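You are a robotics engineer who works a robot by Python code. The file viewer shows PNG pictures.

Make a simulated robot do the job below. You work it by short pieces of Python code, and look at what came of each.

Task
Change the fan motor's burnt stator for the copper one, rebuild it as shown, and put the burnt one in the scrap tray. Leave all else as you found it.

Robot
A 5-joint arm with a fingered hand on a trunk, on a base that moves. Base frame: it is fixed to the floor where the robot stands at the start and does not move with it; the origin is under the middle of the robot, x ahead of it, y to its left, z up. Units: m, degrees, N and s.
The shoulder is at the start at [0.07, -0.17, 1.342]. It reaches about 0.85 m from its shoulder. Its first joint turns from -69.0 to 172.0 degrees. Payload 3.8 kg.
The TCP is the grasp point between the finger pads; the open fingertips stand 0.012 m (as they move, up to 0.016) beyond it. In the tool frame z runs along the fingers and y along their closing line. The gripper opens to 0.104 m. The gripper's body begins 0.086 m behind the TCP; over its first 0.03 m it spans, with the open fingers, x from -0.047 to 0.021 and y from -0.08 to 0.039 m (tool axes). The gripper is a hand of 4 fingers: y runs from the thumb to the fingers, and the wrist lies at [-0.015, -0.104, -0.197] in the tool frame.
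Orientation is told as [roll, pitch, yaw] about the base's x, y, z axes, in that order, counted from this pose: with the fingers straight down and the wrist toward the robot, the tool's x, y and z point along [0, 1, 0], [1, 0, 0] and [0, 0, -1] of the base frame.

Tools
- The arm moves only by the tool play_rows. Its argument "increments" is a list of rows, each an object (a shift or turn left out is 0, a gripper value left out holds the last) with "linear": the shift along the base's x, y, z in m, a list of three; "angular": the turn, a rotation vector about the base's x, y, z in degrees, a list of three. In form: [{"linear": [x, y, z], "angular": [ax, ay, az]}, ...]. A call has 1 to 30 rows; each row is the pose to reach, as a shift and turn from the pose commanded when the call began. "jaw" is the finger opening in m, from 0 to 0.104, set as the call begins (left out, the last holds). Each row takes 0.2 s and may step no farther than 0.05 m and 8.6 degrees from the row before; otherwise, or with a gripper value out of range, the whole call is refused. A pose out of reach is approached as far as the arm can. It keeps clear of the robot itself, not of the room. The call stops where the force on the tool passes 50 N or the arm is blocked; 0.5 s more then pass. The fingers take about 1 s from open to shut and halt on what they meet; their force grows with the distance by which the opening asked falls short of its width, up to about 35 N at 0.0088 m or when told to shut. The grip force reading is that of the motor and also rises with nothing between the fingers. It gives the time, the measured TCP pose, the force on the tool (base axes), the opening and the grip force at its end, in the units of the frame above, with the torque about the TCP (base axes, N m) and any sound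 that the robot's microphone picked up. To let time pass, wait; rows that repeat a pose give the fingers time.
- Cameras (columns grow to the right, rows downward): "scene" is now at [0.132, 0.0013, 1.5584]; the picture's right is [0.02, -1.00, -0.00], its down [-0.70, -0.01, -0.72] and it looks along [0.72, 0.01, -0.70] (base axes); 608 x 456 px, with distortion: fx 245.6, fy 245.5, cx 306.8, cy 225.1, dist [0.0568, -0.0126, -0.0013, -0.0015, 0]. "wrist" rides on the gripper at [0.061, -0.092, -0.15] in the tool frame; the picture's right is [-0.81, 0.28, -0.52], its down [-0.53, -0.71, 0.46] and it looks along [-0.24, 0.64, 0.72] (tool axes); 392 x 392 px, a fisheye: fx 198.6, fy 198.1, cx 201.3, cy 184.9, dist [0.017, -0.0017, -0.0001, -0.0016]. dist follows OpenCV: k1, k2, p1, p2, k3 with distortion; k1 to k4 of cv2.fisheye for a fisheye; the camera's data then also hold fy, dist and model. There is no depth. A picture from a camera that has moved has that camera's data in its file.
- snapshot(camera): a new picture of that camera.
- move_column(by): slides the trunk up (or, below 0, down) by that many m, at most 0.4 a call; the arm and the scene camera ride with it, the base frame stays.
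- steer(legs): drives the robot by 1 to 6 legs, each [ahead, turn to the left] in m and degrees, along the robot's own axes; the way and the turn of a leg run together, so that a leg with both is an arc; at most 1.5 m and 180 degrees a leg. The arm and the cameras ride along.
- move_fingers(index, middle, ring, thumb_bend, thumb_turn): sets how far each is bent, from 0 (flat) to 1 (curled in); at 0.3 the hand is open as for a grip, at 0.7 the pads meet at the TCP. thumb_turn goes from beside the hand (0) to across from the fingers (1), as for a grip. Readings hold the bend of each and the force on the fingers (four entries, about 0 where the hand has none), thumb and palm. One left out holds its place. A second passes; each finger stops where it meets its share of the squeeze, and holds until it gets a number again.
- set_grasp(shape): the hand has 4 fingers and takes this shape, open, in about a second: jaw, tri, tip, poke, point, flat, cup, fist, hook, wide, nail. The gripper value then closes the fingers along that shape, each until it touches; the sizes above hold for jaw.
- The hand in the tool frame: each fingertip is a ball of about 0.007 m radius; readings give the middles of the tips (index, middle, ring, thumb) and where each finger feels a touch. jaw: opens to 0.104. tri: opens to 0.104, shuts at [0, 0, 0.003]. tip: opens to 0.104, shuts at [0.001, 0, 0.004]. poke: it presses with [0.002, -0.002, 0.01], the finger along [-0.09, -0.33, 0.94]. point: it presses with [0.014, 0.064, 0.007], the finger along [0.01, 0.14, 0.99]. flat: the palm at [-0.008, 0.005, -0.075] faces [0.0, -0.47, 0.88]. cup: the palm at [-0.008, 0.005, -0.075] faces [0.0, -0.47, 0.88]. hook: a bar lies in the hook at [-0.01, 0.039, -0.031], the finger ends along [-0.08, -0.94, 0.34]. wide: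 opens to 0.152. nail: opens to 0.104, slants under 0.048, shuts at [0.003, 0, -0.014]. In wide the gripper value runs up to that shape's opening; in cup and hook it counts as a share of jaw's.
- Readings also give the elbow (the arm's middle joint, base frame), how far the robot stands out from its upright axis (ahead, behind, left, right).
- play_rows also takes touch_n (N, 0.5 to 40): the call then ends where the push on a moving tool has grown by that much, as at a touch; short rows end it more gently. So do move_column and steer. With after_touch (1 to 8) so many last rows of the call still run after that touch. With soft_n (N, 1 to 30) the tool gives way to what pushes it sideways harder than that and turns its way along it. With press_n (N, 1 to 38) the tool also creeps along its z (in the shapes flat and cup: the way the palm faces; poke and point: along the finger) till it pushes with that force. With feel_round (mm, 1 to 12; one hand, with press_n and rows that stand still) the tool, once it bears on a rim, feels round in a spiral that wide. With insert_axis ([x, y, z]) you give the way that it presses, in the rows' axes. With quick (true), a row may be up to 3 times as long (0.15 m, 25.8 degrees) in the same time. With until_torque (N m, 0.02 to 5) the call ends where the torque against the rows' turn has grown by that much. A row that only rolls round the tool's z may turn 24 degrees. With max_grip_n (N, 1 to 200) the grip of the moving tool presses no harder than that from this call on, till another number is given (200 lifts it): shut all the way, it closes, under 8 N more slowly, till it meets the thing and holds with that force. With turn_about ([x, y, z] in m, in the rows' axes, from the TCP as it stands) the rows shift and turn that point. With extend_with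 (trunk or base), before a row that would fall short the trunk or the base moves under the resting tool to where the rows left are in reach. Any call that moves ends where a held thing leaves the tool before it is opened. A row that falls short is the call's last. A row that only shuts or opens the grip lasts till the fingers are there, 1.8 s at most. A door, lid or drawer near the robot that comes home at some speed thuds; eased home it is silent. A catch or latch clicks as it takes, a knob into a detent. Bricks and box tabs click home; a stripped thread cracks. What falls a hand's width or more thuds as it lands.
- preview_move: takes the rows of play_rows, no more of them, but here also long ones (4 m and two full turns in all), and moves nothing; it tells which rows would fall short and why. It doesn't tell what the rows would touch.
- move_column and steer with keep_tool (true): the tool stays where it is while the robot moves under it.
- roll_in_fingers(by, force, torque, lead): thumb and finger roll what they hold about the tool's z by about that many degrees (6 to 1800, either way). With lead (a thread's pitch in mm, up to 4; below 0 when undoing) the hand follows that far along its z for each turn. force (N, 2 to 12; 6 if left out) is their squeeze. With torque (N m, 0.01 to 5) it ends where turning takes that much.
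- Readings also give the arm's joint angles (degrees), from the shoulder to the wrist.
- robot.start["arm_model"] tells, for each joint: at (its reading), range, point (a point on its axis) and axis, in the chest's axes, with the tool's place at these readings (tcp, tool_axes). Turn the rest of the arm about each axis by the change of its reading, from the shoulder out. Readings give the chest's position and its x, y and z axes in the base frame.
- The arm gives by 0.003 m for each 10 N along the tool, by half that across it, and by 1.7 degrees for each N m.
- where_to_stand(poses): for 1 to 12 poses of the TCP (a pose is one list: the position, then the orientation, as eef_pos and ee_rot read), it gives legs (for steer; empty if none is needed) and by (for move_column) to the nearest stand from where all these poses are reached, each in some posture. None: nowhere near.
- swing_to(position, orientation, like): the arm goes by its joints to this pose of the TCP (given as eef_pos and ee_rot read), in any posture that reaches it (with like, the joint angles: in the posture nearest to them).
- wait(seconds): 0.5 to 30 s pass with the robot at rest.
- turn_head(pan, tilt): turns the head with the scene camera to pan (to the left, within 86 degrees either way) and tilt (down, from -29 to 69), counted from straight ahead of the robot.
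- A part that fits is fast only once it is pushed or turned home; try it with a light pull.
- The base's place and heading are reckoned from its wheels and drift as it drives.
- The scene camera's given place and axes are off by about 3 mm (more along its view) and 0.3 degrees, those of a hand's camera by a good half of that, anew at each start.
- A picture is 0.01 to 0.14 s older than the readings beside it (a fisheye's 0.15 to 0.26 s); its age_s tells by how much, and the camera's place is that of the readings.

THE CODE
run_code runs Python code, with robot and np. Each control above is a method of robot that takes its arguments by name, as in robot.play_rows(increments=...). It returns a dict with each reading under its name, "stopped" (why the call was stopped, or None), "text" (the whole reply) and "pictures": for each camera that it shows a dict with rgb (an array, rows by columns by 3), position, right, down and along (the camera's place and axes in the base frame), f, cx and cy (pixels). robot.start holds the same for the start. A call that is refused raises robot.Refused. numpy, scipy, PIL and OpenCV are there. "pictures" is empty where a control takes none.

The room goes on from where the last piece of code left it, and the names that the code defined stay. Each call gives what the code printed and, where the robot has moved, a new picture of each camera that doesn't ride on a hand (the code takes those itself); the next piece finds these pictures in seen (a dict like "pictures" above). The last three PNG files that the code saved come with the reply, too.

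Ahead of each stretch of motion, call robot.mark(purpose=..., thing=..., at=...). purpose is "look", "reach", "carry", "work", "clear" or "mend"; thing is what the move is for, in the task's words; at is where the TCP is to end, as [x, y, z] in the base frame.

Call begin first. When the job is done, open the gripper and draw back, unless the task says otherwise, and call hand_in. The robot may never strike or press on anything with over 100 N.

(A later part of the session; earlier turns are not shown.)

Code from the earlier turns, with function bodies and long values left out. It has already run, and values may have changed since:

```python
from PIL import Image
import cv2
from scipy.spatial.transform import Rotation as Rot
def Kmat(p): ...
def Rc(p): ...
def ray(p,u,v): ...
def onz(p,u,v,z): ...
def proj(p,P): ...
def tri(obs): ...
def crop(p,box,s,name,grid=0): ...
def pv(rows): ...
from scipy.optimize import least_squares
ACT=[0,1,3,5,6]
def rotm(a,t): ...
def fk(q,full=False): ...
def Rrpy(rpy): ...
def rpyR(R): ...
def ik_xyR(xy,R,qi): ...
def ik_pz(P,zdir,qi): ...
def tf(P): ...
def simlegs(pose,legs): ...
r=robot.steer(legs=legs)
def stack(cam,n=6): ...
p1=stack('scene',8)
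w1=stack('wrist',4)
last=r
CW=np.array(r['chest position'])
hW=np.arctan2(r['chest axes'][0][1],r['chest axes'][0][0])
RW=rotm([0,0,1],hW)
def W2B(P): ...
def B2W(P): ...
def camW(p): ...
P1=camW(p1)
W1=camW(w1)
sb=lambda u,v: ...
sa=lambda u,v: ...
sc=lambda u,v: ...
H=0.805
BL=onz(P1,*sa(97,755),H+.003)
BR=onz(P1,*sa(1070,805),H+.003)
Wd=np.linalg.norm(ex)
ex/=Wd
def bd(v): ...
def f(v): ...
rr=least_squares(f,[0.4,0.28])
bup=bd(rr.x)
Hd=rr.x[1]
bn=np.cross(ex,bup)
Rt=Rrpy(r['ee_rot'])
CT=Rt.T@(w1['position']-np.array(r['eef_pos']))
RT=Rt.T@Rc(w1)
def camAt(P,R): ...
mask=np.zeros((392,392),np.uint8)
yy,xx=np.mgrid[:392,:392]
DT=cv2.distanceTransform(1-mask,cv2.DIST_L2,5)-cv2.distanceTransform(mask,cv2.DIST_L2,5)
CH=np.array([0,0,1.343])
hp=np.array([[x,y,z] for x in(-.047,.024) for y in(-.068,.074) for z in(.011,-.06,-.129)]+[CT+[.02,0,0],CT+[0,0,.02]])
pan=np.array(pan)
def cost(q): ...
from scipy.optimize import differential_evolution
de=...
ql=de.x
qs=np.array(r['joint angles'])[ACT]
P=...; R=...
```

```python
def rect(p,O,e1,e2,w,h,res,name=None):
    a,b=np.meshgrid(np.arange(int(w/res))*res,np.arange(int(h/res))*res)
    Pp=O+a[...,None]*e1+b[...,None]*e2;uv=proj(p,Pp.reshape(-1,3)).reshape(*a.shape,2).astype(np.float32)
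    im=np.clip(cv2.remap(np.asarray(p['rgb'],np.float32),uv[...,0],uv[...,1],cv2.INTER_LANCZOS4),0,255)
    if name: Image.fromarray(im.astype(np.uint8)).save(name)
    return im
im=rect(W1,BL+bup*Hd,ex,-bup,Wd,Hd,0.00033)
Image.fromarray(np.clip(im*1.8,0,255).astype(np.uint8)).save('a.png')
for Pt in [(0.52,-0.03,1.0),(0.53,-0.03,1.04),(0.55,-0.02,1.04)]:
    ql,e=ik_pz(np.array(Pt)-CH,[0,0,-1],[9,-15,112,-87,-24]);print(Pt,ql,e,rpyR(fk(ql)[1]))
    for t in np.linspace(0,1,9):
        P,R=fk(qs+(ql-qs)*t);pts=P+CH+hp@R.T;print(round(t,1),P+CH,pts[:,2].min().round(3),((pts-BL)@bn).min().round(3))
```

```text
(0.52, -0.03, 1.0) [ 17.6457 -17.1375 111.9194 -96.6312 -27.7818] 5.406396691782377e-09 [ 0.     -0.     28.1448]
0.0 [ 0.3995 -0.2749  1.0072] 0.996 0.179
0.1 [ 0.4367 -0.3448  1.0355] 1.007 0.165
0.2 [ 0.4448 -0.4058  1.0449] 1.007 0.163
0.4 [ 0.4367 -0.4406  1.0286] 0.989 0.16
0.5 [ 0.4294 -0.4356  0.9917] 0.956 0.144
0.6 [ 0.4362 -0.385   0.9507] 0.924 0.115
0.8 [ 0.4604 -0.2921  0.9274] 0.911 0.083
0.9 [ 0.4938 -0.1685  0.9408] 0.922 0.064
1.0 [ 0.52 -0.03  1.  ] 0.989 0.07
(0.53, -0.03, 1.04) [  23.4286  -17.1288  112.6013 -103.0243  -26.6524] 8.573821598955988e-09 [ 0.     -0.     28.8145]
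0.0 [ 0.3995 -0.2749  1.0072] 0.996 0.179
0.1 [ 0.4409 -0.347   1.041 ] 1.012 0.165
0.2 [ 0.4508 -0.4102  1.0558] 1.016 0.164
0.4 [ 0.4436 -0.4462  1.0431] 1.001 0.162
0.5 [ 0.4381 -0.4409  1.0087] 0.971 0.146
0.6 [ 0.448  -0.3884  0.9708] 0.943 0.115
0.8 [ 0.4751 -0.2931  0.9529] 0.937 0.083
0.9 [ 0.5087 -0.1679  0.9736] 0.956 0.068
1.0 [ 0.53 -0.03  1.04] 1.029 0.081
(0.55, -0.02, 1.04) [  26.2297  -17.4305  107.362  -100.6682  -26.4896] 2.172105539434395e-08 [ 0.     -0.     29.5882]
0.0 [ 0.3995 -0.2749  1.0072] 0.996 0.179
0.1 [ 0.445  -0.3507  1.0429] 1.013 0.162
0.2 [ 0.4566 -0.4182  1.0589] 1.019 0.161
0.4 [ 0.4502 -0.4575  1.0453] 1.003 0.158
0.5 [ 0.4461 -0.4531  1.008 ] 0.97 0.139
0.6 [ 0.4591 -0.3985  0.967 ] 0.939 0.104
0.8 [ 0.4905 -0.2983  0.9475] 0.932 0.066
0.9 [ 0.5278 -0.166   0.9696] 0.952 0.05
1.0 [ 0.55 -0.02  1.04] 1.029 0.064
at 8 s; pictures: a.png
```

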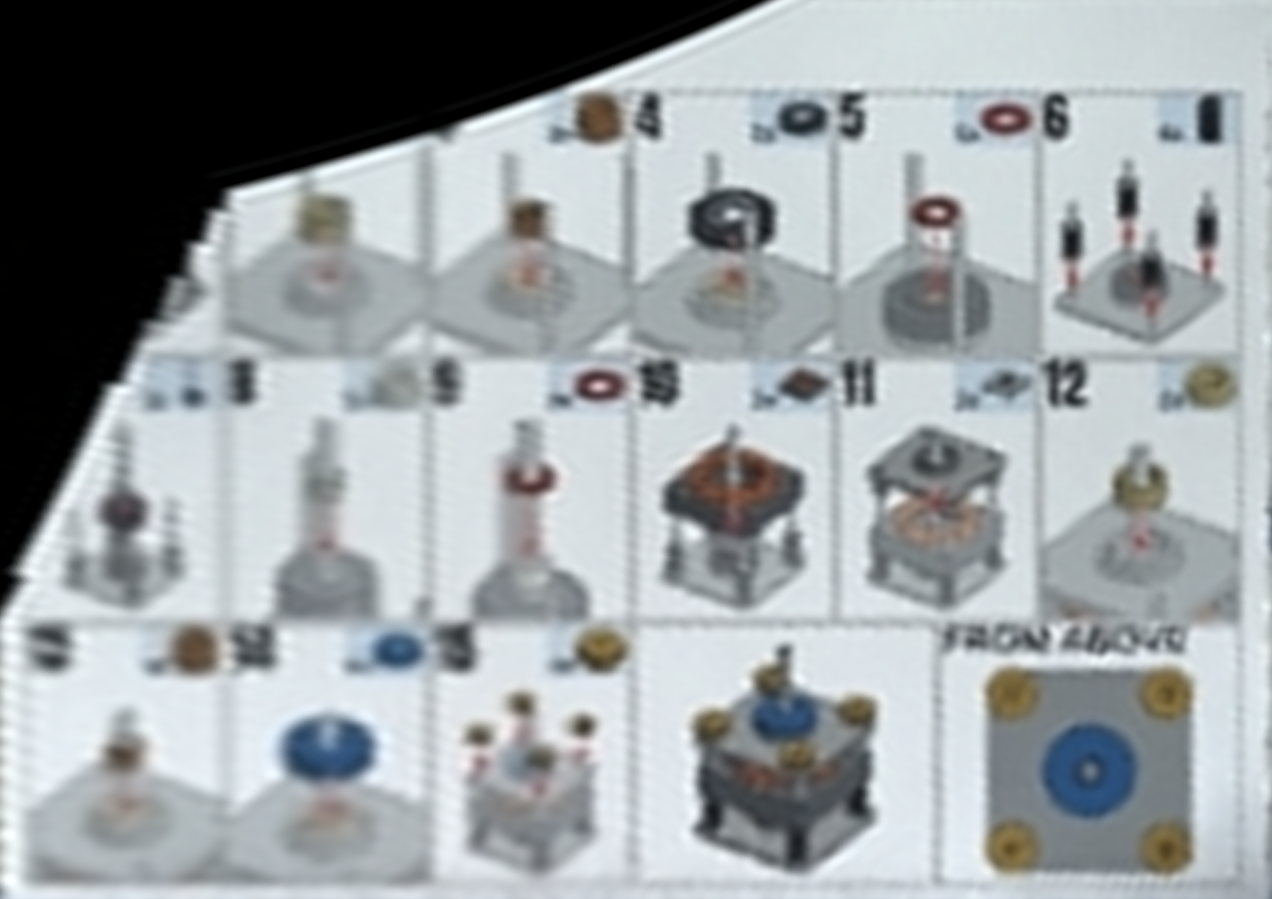

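```python
for Pt in [(0.5,-0.2,1.05),(0.48,-0.18,1.04)]:
    ql,e=ik_pz(np.array(Pt)-CH,[0,0,-1],[9,5,112,-87,10]);print(Pt,ql,e,rpyR(fk(ql)[1]))
    for t in np.linspace(0,1,11):
        P,R=fk(qs+(ql-qs)*t);pts=P+CH+hp@R.T;print(round(t,1),P+CH,pts[:,2].min().round(3),pts[:,1].max().round(3),((pts-BL)@bn).min().round(3))
```

```text
(0.5, -0.2, 1.05) [  18.8115    7.1645  125.9672 -108.4533   11.3376] 9.092820388181877e-09 [ -0.      -0.     -11.4296]
0.0 [ 0.3995 -0.2749  1.0072] 0.996 -0.194 0.179
0.1 [ 0.4332 -0.3209  1.0381] 1.013 -0.22 0.17
0.2 [ 0.4506 -0.3654  1.0631] 1.028 -0.244 0.17
0.3 [ 0.4551 -0.4028  1.0777] 1.036 -0.263 0.175
0.4 [ 0.4521 -0.4279  1.0797] 1.036 -0.273 0.179
0.5 [ 0.4477 -0.4363  1.0703] 1.027 -0.274 0.178
0.6 [ 0.447  -0.4251  1.054 ] 1.014 -0.262 0.168
0.7 [ 0.4531 -0.3936  1.0371] 1.004 -0.237 0.152
0.8 [ 0.4662 -0.3431  1.027 ] 1.002 -0.2 0.132
0.9 [ 0.4835 -0.2769  1.0299] 1.013 -0.153 0.117
1.0 [ 0.5  -0.2   1.05] 1.039 -0.102 0.115
(0.48, -0.18, 1.04) [  14.986     4.2518  129.6285 -107.847     6.8601] 5.000000467681412e-09 [-0.     -0.     -6.6005]
0.0 [ 0.3995 -0.2749  1.0072] 0.996 -0.194 0.179
0.1 [ 0.4287 -0.3187  1.035 ] 1.011 -0.219 0.172
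0.2 [ 0.443  -0.3602  1.0564] 1.022 -0.241 0.172
0.3 [ 0.4456 -0.3941  1.0677] 1.028 -0.257 0.177
0.4 [ 0.4416 -0.4156  1.0674] 1.025 -0.265 0.18
0.5 [ 0.4364 -0.4206  1.0568] 1.015 -0.262 0.179
0.6 [ 0.4347 -0.4066  1.0404] 1.003 -0.248 0.17
0.7 [ 0.4393 -0.3731  1.0243] 0.993 -0.221 0.155
0.8 [ 0.4504 -0.3216  1.0153] 0.991 -0.183 0.139
0.9 [ 0.4655 -0.2557  1.0192] 1.003 -0.137 0.128
1.0 [ 0.48 -0.18  1.04] 1.029 -0.089 0.129
at 8 s; pictures: none, as the robot has not moved
```

```python
def q7(q): return [float(q[0]),float(q[1]),0,float(q[2]),0,float(q[3]),float(q[4])]
def L(v): return [float(x) for x in v]
def mark(pu,th,P): robot.mark(purpose=pu,thing=th,at=L(W2B(P)))
def poseW(r): return B2W(r['eef_pos']),RW.T@Rrpy(r['ee_rot'])
def show(r):
    global last;last=r
    P,R=poseW(r)
    print('t',r['t'],'stop',r['stopped'],'P',P,'rpy',rpyR(R).round(1),'F',(RW.T@np.array(r['force'])).round(1),'T',(RW.T@np.array(r['wrist_torque'])).round(2),'open',r['opening'],'gf',r['grasp_force'],'ff',r['finger forces'],'chestz',r['chest position'][2],'q',np.array(r['joint angles'])[ACT])
    known=('t:','eef_pos','ee_rot','force:','wrist_torque','opening','grasp_force','shape','bend','finger forces','fingertips','joint angles','elbow','trunk travel','robot x','stands out','chest ','head pan')
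    for l in r['text'].split('\n'):
        if not l.startswith(known): print('  |',l)
mark('reach','brass nuts of the fan motor',(0.48,-0.18,1.04))
r=robot.swing_to(position=L(W2B((0.48,-0.18,1.04))),orientation=L(rpyR(RW@fk(ql)[1])),like=q7(ql));show(r)
W2=camW(stack('wrist',4));P2=camW(stack('scene',6))
crop(W2,(0,0,392,392),2.5,'a.png')
```

```text
t 13.1 stop None P [ 0.4802 -0.1803  1.0412] rpy [ 0.   0.  -6.6] F [ 0.1 -0.3 -0.6] T [-0.03  0.01  0.02] open 0.1038 gf 0.2 ff [0.1, 0.0, 0.0, 0.0, 0.1, 0.0] chestz 1.3431 q [  15.1    4.3  129.8 -108.2    6.8]
at 13 s; pictures: scene, a.png
```

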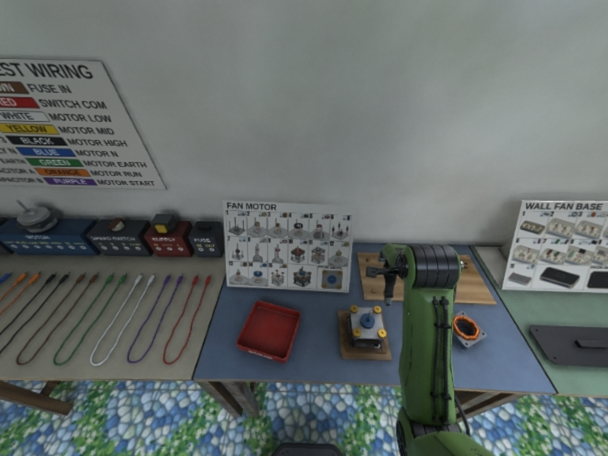

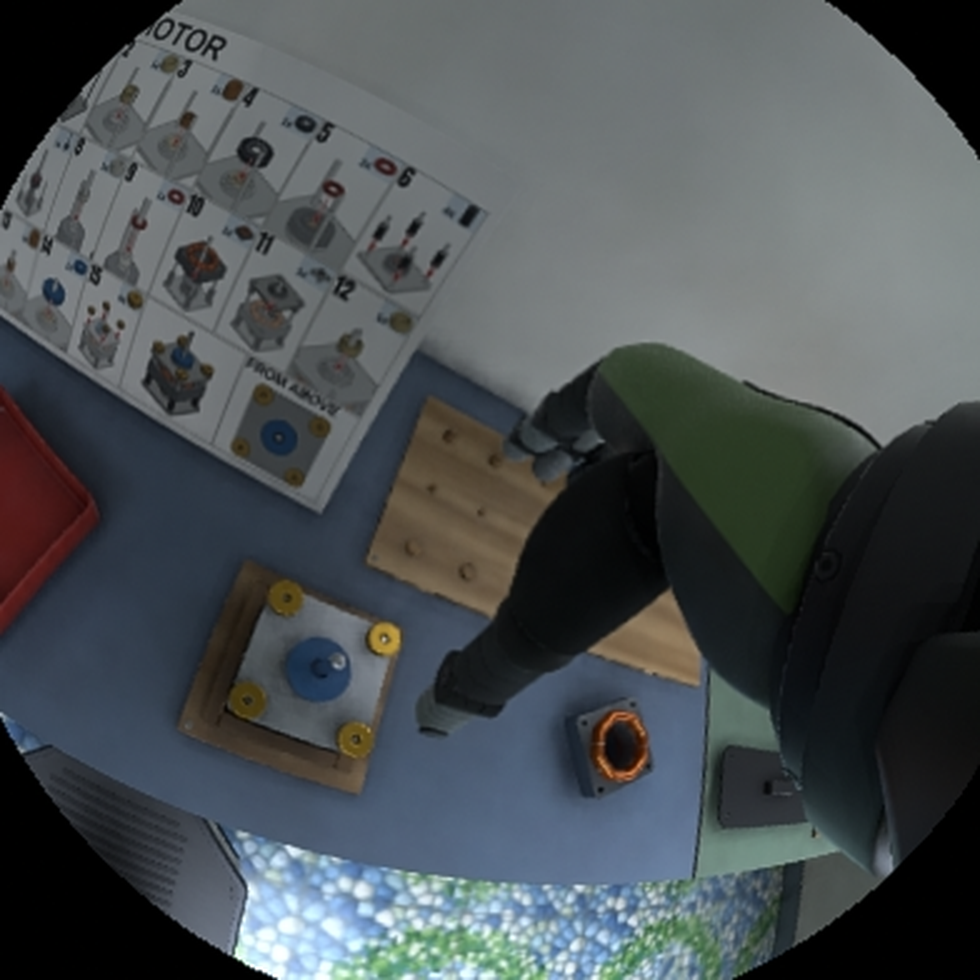

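```python
im=rect(W2,BL+bup*Hd,ex,-bup,Wd,Hd,0.00033)
Image.fromarray(np.clip(im*1.9,0,255).astype(np.uint8)).save('a.png')
def top(p,cx,cy,z,half,res,name=None,g=1.3):
    im=rect(p,np.array([cx+half,cy+half,z]),np.array([0,-1.,0]),np.array([-1.,0,0]),2*half,2*half,res)
    im=np.clip(im*g,0,255).astype(np.uint8)
    if name: Image.fromarray(im).save(name)
    return im
def hcat(ims,name): Image.fromarray(np.hstack(ims)).save(name)
hcat([top(p,.443,-.158,.894,.07,.00025) for p in (W1,W2,P2)],'b.png')
hcat([top(p,.455,-.448,.83,.07,.00025) for p in (W1,W2,P2)],'c.png')
```

```text
at 13 s; pictures: a.png, b.png, c.png
```

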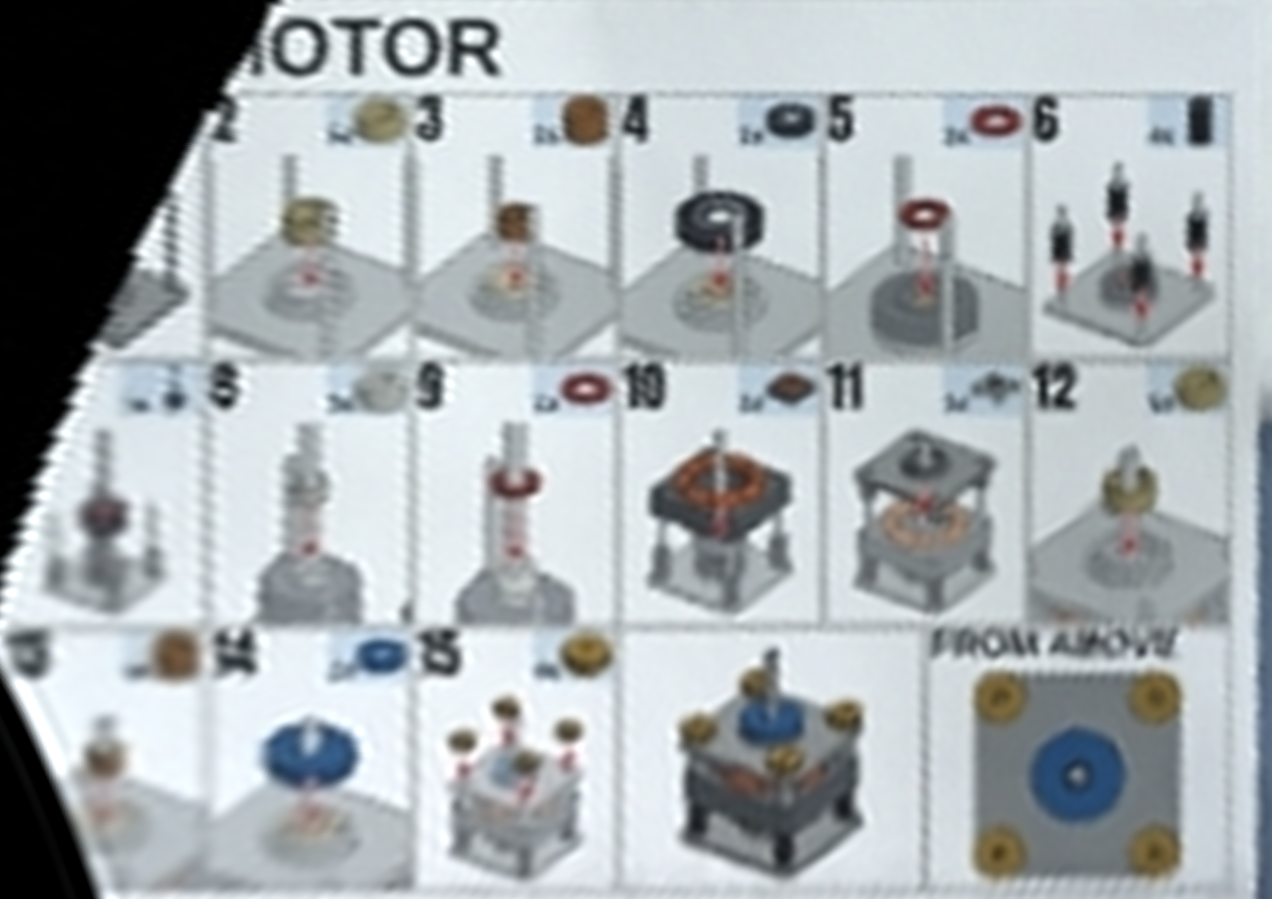

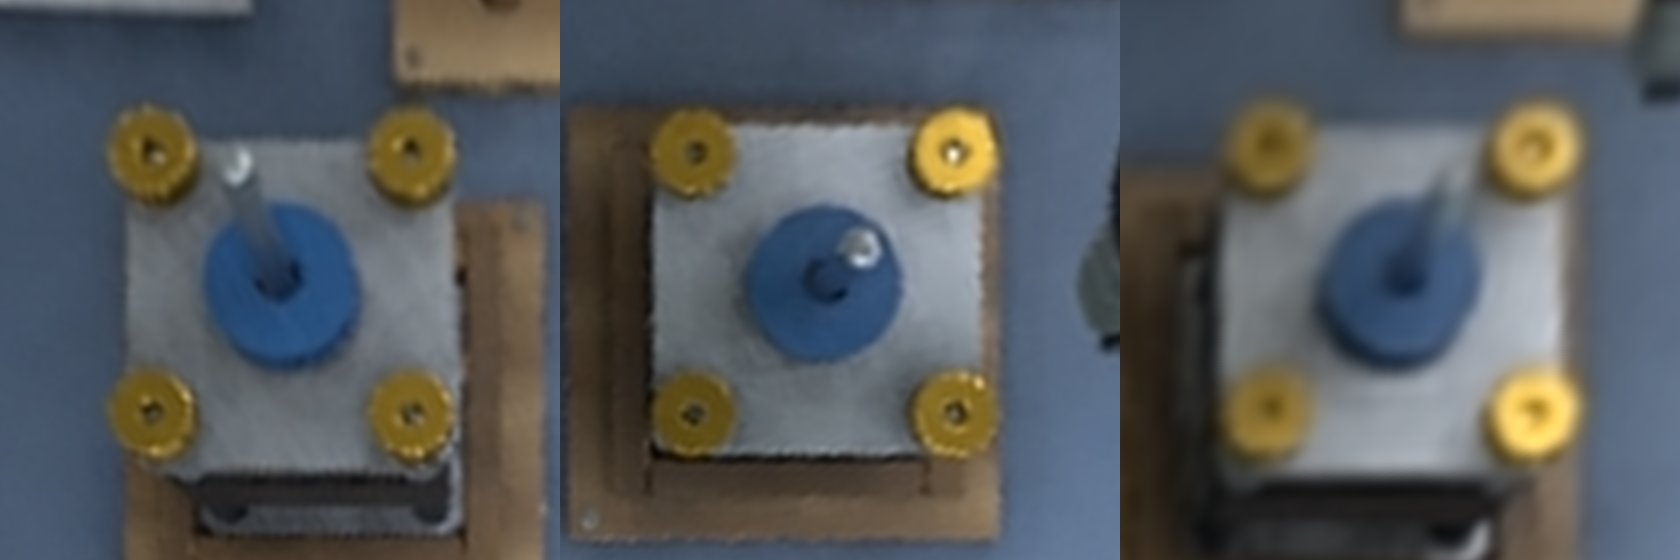

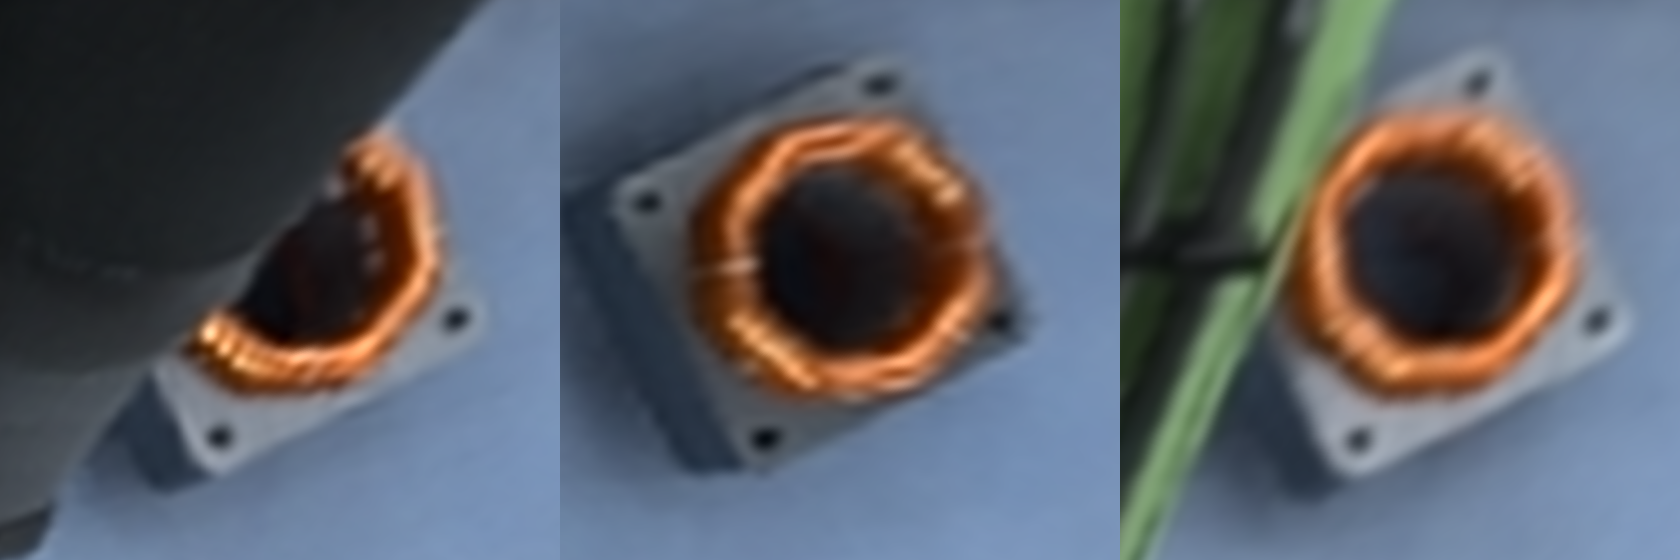

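```python
mark('reach','brass nuts of the fan motor',(0.48,-0.18,0.98))
r=robot.set_grasp(shape='nail');show(r);print(r['fingertips'],r['bend'])
r=robot.move_column(by=-0.06);show(r)
W3=camW(stack('wrist',4));P3=camW(stack('scene',6))
crop(W3,(0,0,392,392),2.5,'a.png')
crop(W1,(40,135,160,260),8,'b.png')
```

```text
t 14.0 stop None P [ 0.4803 -0.1803  1.041 ] rpy [-0.1 -0.1 -6.6] F [ 0.8 -0.3 -0.7] T [0.01 0.02 0.01] open 0.0983 gf 0.1 ff [0.0, 0.1, 0.0, 0.0, 0.0, 0.1] chestz 1.3431 q [  15.1    4.3  129.8 -108.1    6.9]
[[-0.0012, 0.0584, 0.0025], [-0.0093, -0.0031, -0.0431], [-0.0249, -0.0084, -0.05], [-0.001, -0.0593, 0.0019]] [0.31, 0.9, 0.92, 0.3, 0.97]
t 15.3 stop None P [ 0.4787 -0.1812  0.9803] rpy [-0.1 -0.1 -6.6] F [-0.3 -0.1 -0.3] T [ 0.01  0.02 -0.01] open 0.0984 gf 0.0 ff [0.0, 0.0, 0.0, 0.0, 0.0, 0.0] chestz 1.2834 q [  15.2    4.3  129.8 -108.2    6.8]
at 15 s; pictures: scene, a.png, b.png
```

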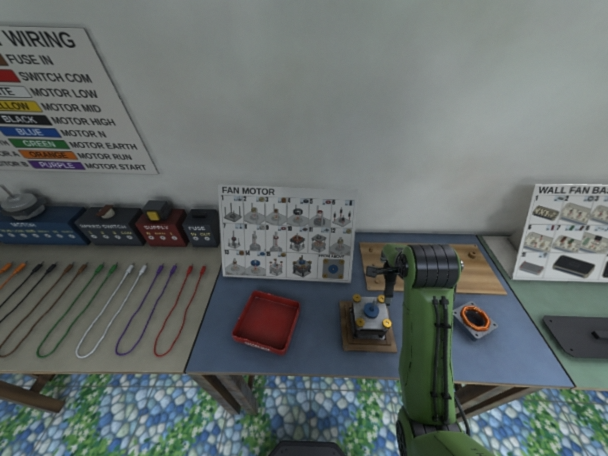

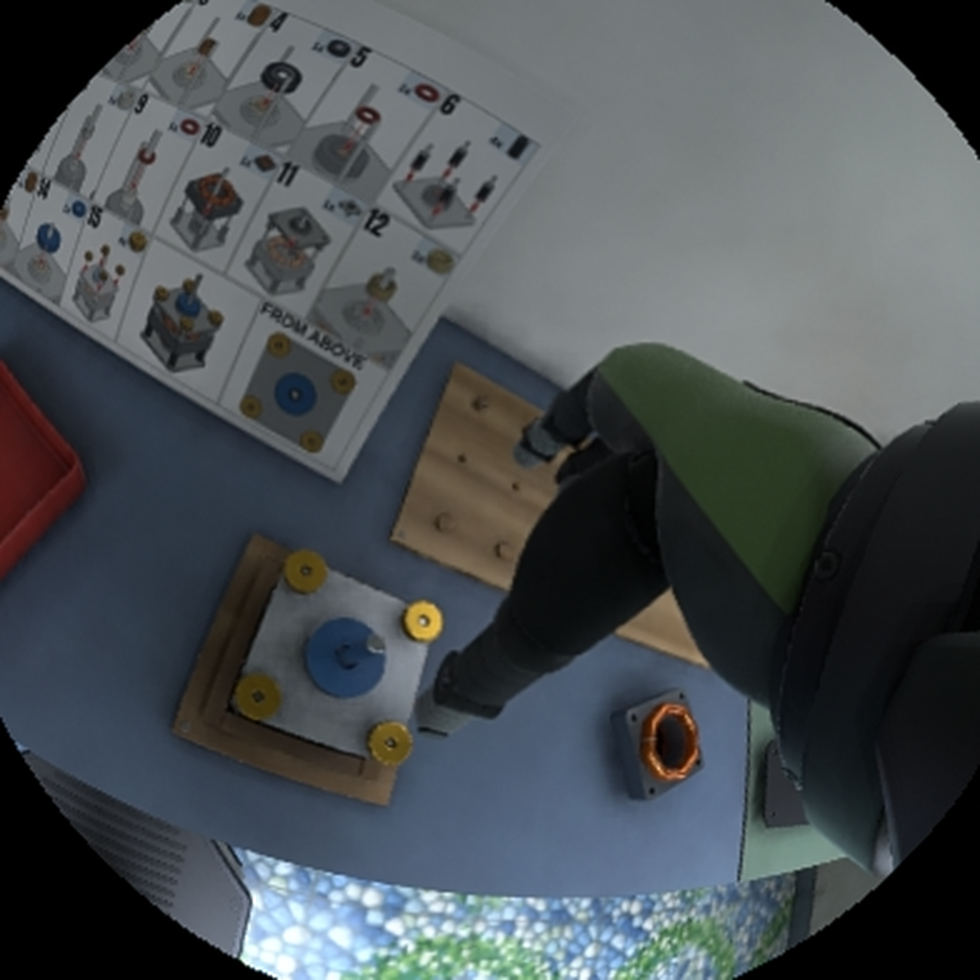

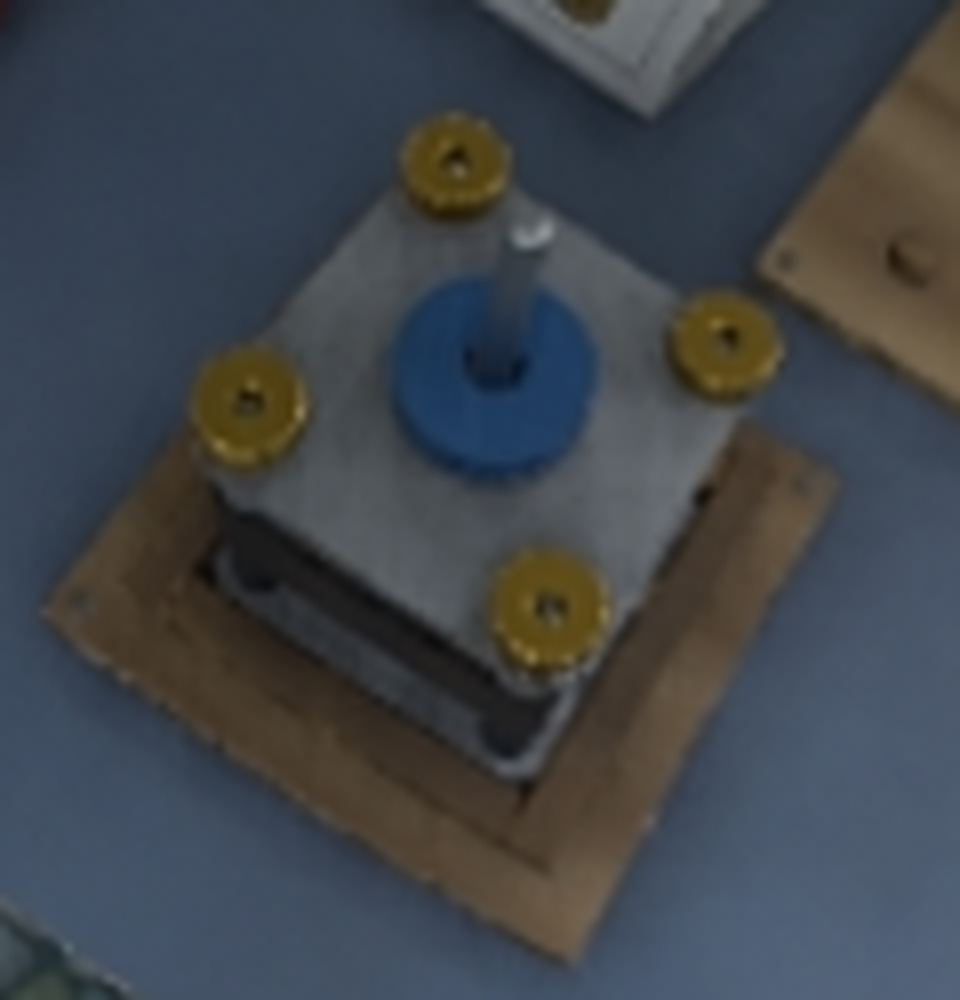

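```python
print(B2W(r['chest position']),r['chest axes'],r['robot x, y, heading'])
def yel(im):
    im=im.astype(float);return (im[...,0]+im[...,1])/2-im[...,2]
# stud-hole centres and rims in the rectified views
ims=[top(p,.443,-.158,.894,.05,.0002,g=1.5) for p in (W1,W2,W3)];hcat(ims,'a.png')
for ch in (1.24,1.283,1.34):
  for dh in (0,-5,-10,-15,-20,-25):
    Pc=rotm([0,0,1],np.radians(-dh))@np.array([0.4105,-0.1255,0.89-ch])
    q,e=ik_pz(Pc,[0,0,-1],[0,-10,120,-90,-15]);print(ch,dh,Pc,q.round(0),round(e,4),round(rpyR(fk(q)[1])[2]+dh,1))
```

```text
[-0.0007 -0.0004  1.2834] [[0.8899, -0.4561, 0.0001], [0.4561, 0.8899, 0.0001], [-0.0001, -0.0001, 1.0]] [0.6239, 0.3517, -26.8]
1.24 0 [ 0.4105 -0.1255 -0.35  ] [  -1.   -6.  138. -100.  -10.] 0.0 7.7
1.24 -5 [ 0.4199 -0.0892 -0.35  ] [   1.  -12.  135. -101.  -21.] 0.0 12.3
1.24 -10 [ 0.4261 -0.0523 -0.35  ] [   3.  -19.  131. -102.  -32.] 0.0 17.4
1.24 -15 [ 0.429 -0.015 -0.35 ] [   5.  -23.  127. -103.  -40.] 0.0196 21.2
1.24 -20 [ 0.4287  0.0225 -0.35  ] [   8.  -23.  123. -103.  -40.] 0.1173 17.6
1.24 -25 [ 0.4251  0.0597 -0.35  ] [  10.  -23.  119. -103.  -39.] 0.2181 13.5
1.283 0 [ 0.4105 -0.1255 -0.393 ] [ -6.  -6. 133. -90.  -9.] 0.0 6.8
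1.283 -5 [ 0.4199 -0.0892 -0.393 ] [ -4. -12. 130. -90. -20.] 0.0 10.5
1.283 -10 [ 0.4261 -0.0523 -0.393 ] [ -2. -18. 127. -91. -31.] 0.0 14.7
1.283 -15 [ 0.429 -0.015 -0.393] [ -0. -23. 123. -93. -40.] 0.0051 19.1
1.283 -20 [ 0.4287  0.0225 -0.393 ] [  3. -23. 118. -93. -40.] 0.1 16.1
1.283 -25 [ 0.4251  0.0597 -0.393 ] [  5. -23. 114. -93. -40.] 0.1984 12.6
1.34 0 [ 0.4105 -0.1255 -0.45  ] [-11.  -5. 124. -77.  -8.] 0.0 5.8
1.34 -5 [ 0.4199 -0.0892 -0.45  ] [ -9. -11. 122. -77. -18.] 0.0 8.2
1.34 -10 [ 0.4261 -0.0523 -0.45  ] [ -7. -17. 119. -78. -28.] 0.0 11.1
1.34 -15 [ 0.429 -0.015 -0.45 ] [ -5. -22. 116. -79. -38.] 0.0 14.5
1.34 -20 [ 0.4287  0.0225 -0.45  ] [ -2. -23. 111. -80. -40.] 0.0669 13.8
1.34 -25 [ 0.4251  0.0597 -0.45  ] [  1. -23. 106. -80. -41.] 0.1618 10.9
at 15 s; pictures: a.png
```

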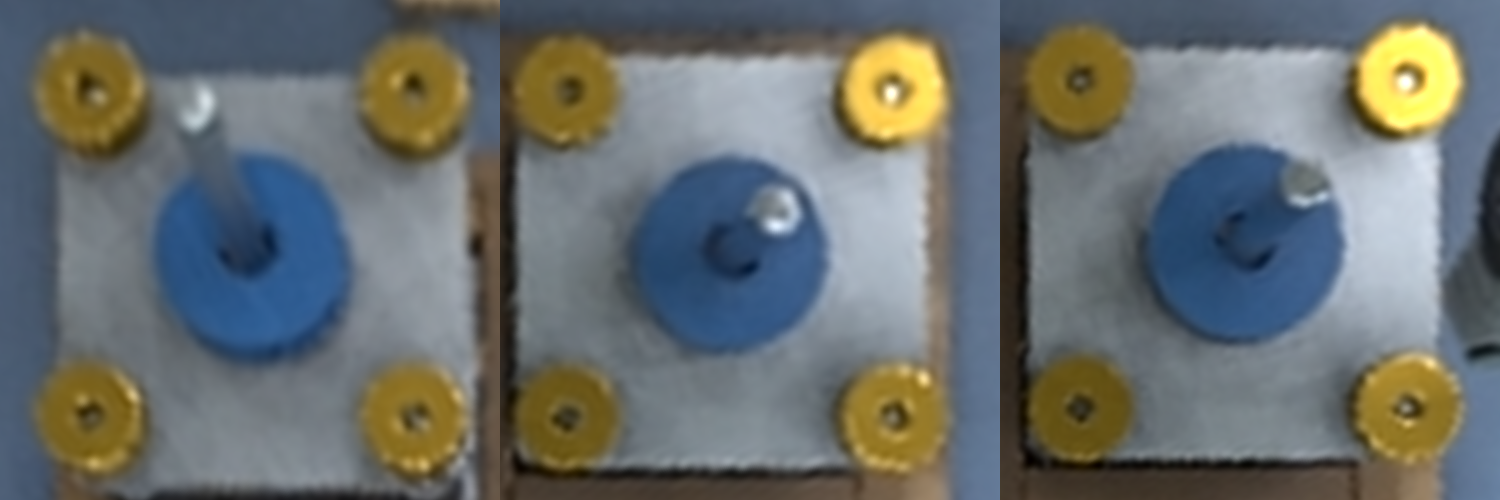

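```python
P,R=poseW(r)
print(R.T@(W3['position']-P), CT)
print(Rot.from_matrix((R@RT).T@Rc(W3)).as_rotvec(degrees=True))
for i in range(3):
    s_=robot.snapshot(camera='wrist');print(B2W(s_['pictures']['wrist']['position']),s_['pictures']['wrist']['along'],s_['taken'])
print(s_['text'])
print(W2['position'],W3['position'],Rot.from_matrix(Rc(W3)@Rc(W2).T).as_rotvec(degrees=True))
print(P2['position'],P3['position'],Rot.from_matrix(Rc(P3)@Rc(P2).T).as_rotvec(degrees=True))
print(P1['position'],Rot.from_matrix(Rc(P1)@Rc(P2).T).as_rotvec(degrees=True))
print(fk(np.array(r['joint angles'])[ACT])[0]+B2W(r['chest position']),P)
print(robot.preview_move(increments=[{'linear':[0,0,0]}]))
```

```text
[ 0.0613 -0.0897 -0.151 ] [ 0.0612 -0.0928 -0.1504]
[-0.1033 -0.1287 -0.1484]
[ 0.3964 -0.1097  1.131 ] [ 0.4016 -0.5618 -0.7233] 
[ 0.3964 -0.1097  1.131 ] [ 0.4016 -0.5618 -0.7233] 
[ 0.3964 -0.1097  1.131 ] [ 0.4016 -0.5618 -0.7233] 
taken
[ 0.3957 -0.1087  1.1895] [ 0.3964 -0.1097  1.131 ] [-0.0805 -0.0808  0.143 ]
[0.1316 0.0018 1.5585] [0.1316 0.0018 1.4983] [-0.0029 -0.0001 -0.    ]
[0.1321 0.0016 1.5584] [0.0071 0.0173 0.0097]
[ 0.4791 -0.1807  0.9822] [ 0.4787 -0.1812  0.9803]
{'stopped': None, 'text': 'every row is in reach\nfingertips at the last pose, as now bent (base frame): [[1.016, -0.058, 0.978], [0.959, -0.031, 1.027], [0.948, -0.043, 1.035], [0.918, 0.007, 0.978]]', 'every row is in reach': '', 'fingertips at the last pose, as now bent (base frame)': [[1.016, -0.058, 0.978], [0.959, -0.031, 1.027], [0.948, -0.043, 1.035], [0.918, 0.007, 0.978]], 'pictures': {}}
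at 15 s; pictures: scene
```

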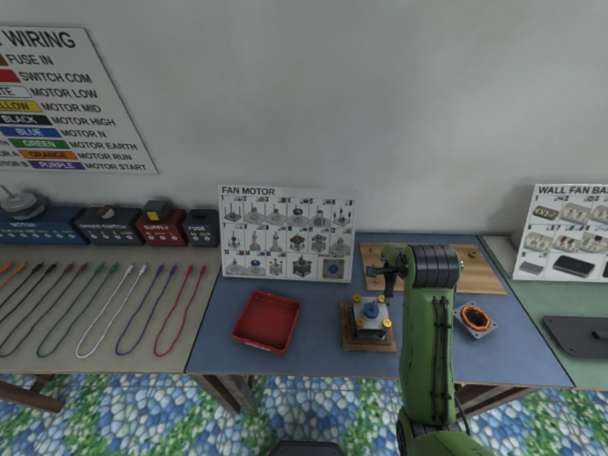

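```python
ST=dict(P=np.array([0.48,-0.18,0.98]),R=fk(ql)[1],q=ql.copy(),base=np.array([0,0,0.]),ch=1.2833)
def chestT():
    b=ST['base'];return np.array([b[0],b[1],ST['ch']]),rotm([0,0,1],np.radians(b[2]))
def ikW(P,qi=None,zd=(0,0,-1)):
    c,Rb=chestT();q,e=ik_pz(Rb.T@(np.array(P)-c),Rb.T@np.array(zd,float),ST['q'] if qi is None else qi)
    return q,e,Rb@fk(q)[1]
def yawat(P): 
    q,e,R=ikW(P);return round(rpyR(R)[2],2),round(e,4),q.round(0)
def path(wps,v,rad=0.02,ease=True):
    pts=[ST['P']]+[np.array(w,float) for w in wps];out=[pts[0]]
    for i in range(1,len(pts)-1):
        a,b,c=pts[i-1],pts[i],pts[i+1];la,lc=np.linalg.norm(b-a),np.linalg.norm(c-b)
        if min(la,lc)<1e-6: continue
        d=min(rad,la/2,lc/2);s=b+(a-b)*d/la;e=b+(c-b)*d/lc
        for t in np.linspace(0,1,9): out.append((1-t)**2*s+2*t*(1-t)*b+t*t*e)
    out.append(pts[-1]);out=np.array(out);s=np.r_[0,np.cumsum(np.linalg.norm(np.diff(out,axis=0),axis=1))]
    n=int(min(28,max(2 if ease else 1,np.ceil(s[-1]/v/0.2))));t=np.arange(1,n+1)/n
    if ease: t=0.35*t+0.65*(0.5-0.5*np.cos(np.pi*t))
    return np.array([[np.interp(x*s[-1],s,out[:,k]) for k in range(3)] for x in t])
def mkrows(pts,zd=(0,0,-1)):
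    rows=[];q=ST['q'];pl=[]
    for P in pts:
        q,e,R=ikW(P,q,zd);assert e<2e-3,('unreachable',P,e,q)
        rows.append({'linear':L(RW@(P-ST['P'])),'angular':L(RW@Rot.from_matrix(R@ST['R'].T).as_rotvec(degrees=True))});pl.append((P,R,q))
    return rows,pl
LOG=[]
def sync(r):
    P,R=poseW(r);ST['ch']=r['chest position'][2];q=np.array(r['joint angles'])[ACT];c,Rb=chestT()
    ST['q']=q;ST['P']=(P+c+Rb@fk(q)[0]+FKO)/2;ST['R']=R
FKO=np.array([0,0,-0.001])
def go(wps,v=0.1,rad=0.02,ease=True,hold=0,zd=(0,0,-1),**kw):
    rows,pl=mkrows(path(wps,v,rad,ease),zd);rows+= [rows[-1]]*hold
    r=robot.play_rows(increments=rows,**kw);show(r)
    if r['stopped'] is None and 'short' not in r['text']: ST['P'],ST['R'],ST['q']=pl[-1];ST['ch']=r['chest position'][2]
    else: sync(r);print('  synced',ST['P'])
    c,Rb=chestT();print('  cmd',ST['P'],rpyR(ST['R']).round(1),'fk',c+Rb@fk(np.array(r['joint angles'])[ACT])[0]);LOG.append((ST['P'].copy(),poseW(r)[0]))
    return r
MC=np.array([0.4432,-0.1565]);A=0.0325;ZN=0.894
NUT={'FR':MC+[A,-A],'FL':MC+[A,A],'NR':MC+[-A,-A],'NL':MC+[-A,A]}
mark('reach','far-right brass nut',(*NUT['FR'],0.8945))
r=robot.set_grasp(shape='tip');print(r['fingertips'])
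r=go([(0.478,-0.19,0.965),(*(NUT['FR']+[0,-0.001]),0.925)],v=0.06,jaw=0.04);print(r['fingertips'])
W4=camW(stack('wrist',4));crop(W4,(60,120,260,320),5,'a.png')
```

```text
[[-0.0012, 0.0584, 0.0025], [-0.0089, -0.0039, -0.0468], [-0.0247, -0.0073, -0.0552], [-0.0004, -0.0596, 0.0025]]
t 17.7 stop None P [ 0.4765 -0.1896  0.9244] rpy [ 0.2  0.  -8.7] F [-0.2 -0.4  0.2] T [ 0.   -0.01  0.01] open 0.0339 gf 0.0 ff [0.0, 0.0, 0.1, 0.0, 0.1, 0.0] chestz 1.2835 q [  7.4   5.9 125.6 -96.4   9.9]
  | joints allow a turn about the tool's z of: [0.0, 0.0]
  cmd [ 0.4757 -0.19    0.925 ] [ 0.  -0.  -8.4] fk [ 0.4761 -0.1906  0.9263]
[[0.0015, 0.0164, 0.0029], [-0.0093, -0.0043, -0.0479], [-0.025, -0.0067, -0.0564], [0.0008, -0.0191, 0.002]]
at 18 s; pictures: scene, a.png
```

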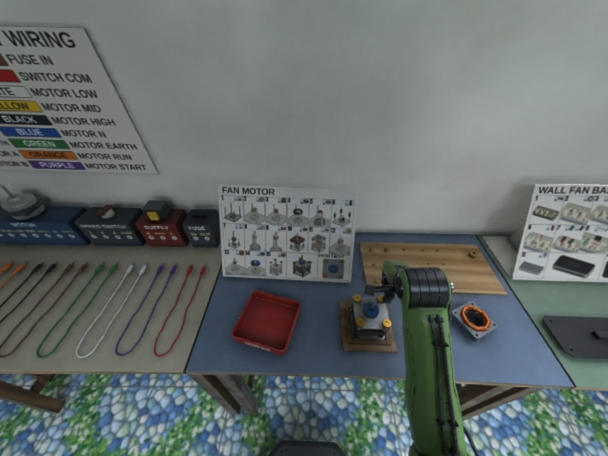

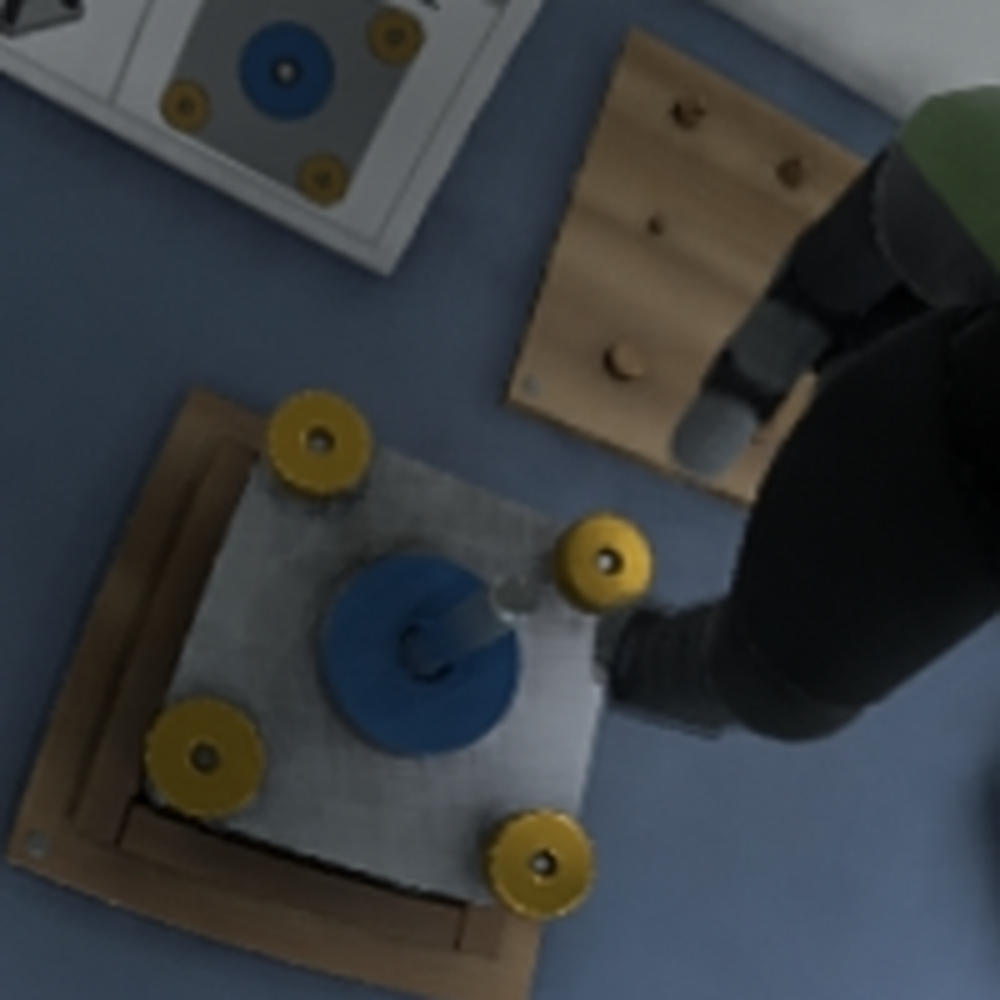

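```python
from PIL import ImageDraw
def overlay(p,box,s,name,curves=(),pts=(),g=1.6):
    im=Image.fromarray(np.clip(np.asarray(p['rgb'],float)*g,0,255).astype(np.uint8)).crop(box).resize((int((box[2]-box[0])*s),int((box[3]-box[1])*s)),Image.LANCZOS)
    d=ImageDraw.Draw(im)
    for c in curves:
        uv=(proj(p,c)+.5-box[:2])*s;d.line([tuple(x) for x in uv],fill=(255,0,0),width=1)
    for c in pts:
        u,v=((proj(p,c)+.5-box[:2])*s)[0];d.line([u-4,v,u+4,v],fill=(0,255,0));d.line([u,v-4,u,v+4],fill=(0,255,0))
    if name: im.save(name)
    return np.array(im)
tt=np.linspace(0,2*np.pi,49)
def circ(c,rad): return np.array(c)+rad*np.c_[np.cos(tt),np.sin(tt),0*tt]
def sph(p,c,rad):
    d=c-p['position'];d/=np.linalg.norm(d);a=np.cross(d,[1,0,0]);a/=np.linalg.norm(a);b=np.cross(d,a);return c+rad*(np.outer(np.cos(tt),a)+np.outer(np.sin(tt),b))
CT=np.array([0.061,-0.092,-0.150])
def camT(p):
    q=dict(p);q['position']=CT.copy();q['right'],q['down'],q['along']=RT.T;return q
T4=camT(W4)
overlay(T4,(150,150,240,280),8,'a.png',[sph(T4,np.array(f),0.007) for f in r['fingertips']],g=2.5)
overlay(W4,(80,185,200,315),8,'b.png',[circ((*n,ZN),0.011) for n in NUT.values()],[(*n,ZN) for n in NUT.values()]+[(*MC,0.94)])
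print(r['bend'],W4['position'],ST['P']+ST['R']@CT)
```

```text
[0.63, 0.94, 0.96, 0.57, 1.0] [ 0.3948 -0.1161  1.0753] [ 0.3936 -0.1162  1.075 ]
at 18 s; pictures: a.png, b.png
```

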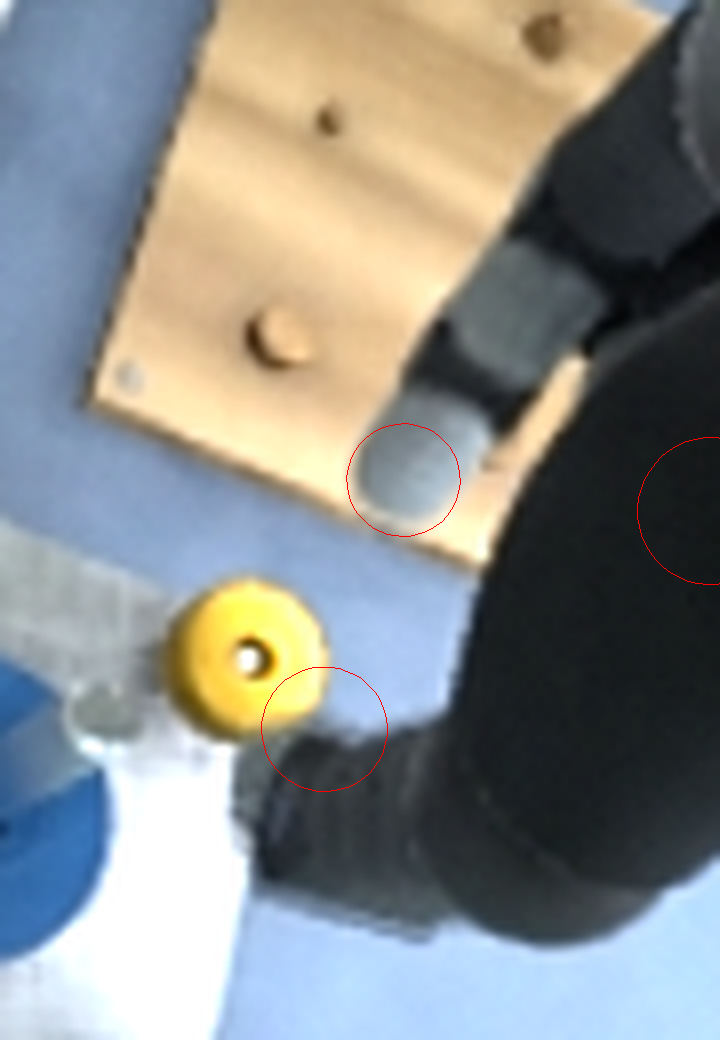

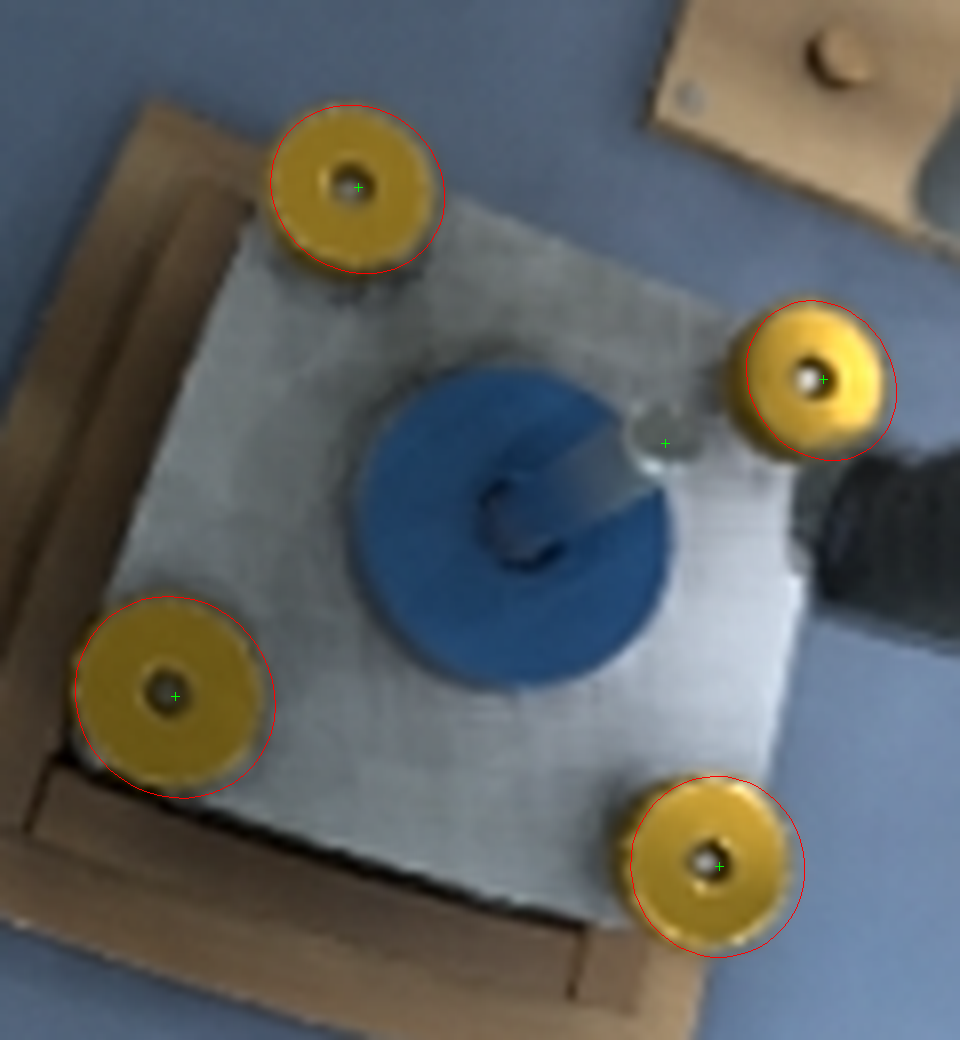

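```python
W4=camW(stack('wrist',4));T4=camT(W4)
pm=robot.preview_move(increments=[{'linear':[0,0,0]}]);print(pm['text'])
ft=[ST['R'].T@(B2W(f)-ST['P']) for f in pm['fingertips at the last pose, as now bent (base frame)']];print(ft)
overlay(T4,(150,150,240,280),8,'a.png',[sph(T4,np.array(f),0.007) for f in ft],g=2.5)
T3=camT(W3)
overlay(T3,(150,150,260,310),6,'b.png',[sph(T3,np.array(f),0.007) for f in [[-0.0012, 0.0584, 0.0025], [-0.0093, -0.0031, -0.0431], [-0.0249, -0.0084, -0.05], [-0.001, -0.0593, 0.0019]]],g=2.5)
```

```text
every row is in reach
fingertips at the last pose, as now bent (base frame): [[0.979, -0.047, 0.922], [0.951, -0.038, 0.972], [0.939, -0.049, 0.981], [0.94, -0.019, 0.923]]
[array([0.0001, 0.0244, 0.003 ]), array([-0.0089, -0.0036, -0.047 ]), array([-0.0248, -0.0069, -0.056 ]), array([ 0.0002, -0.0236,  0.002 ])]
at 18 s; pictures: scene, a.png, b.png
```

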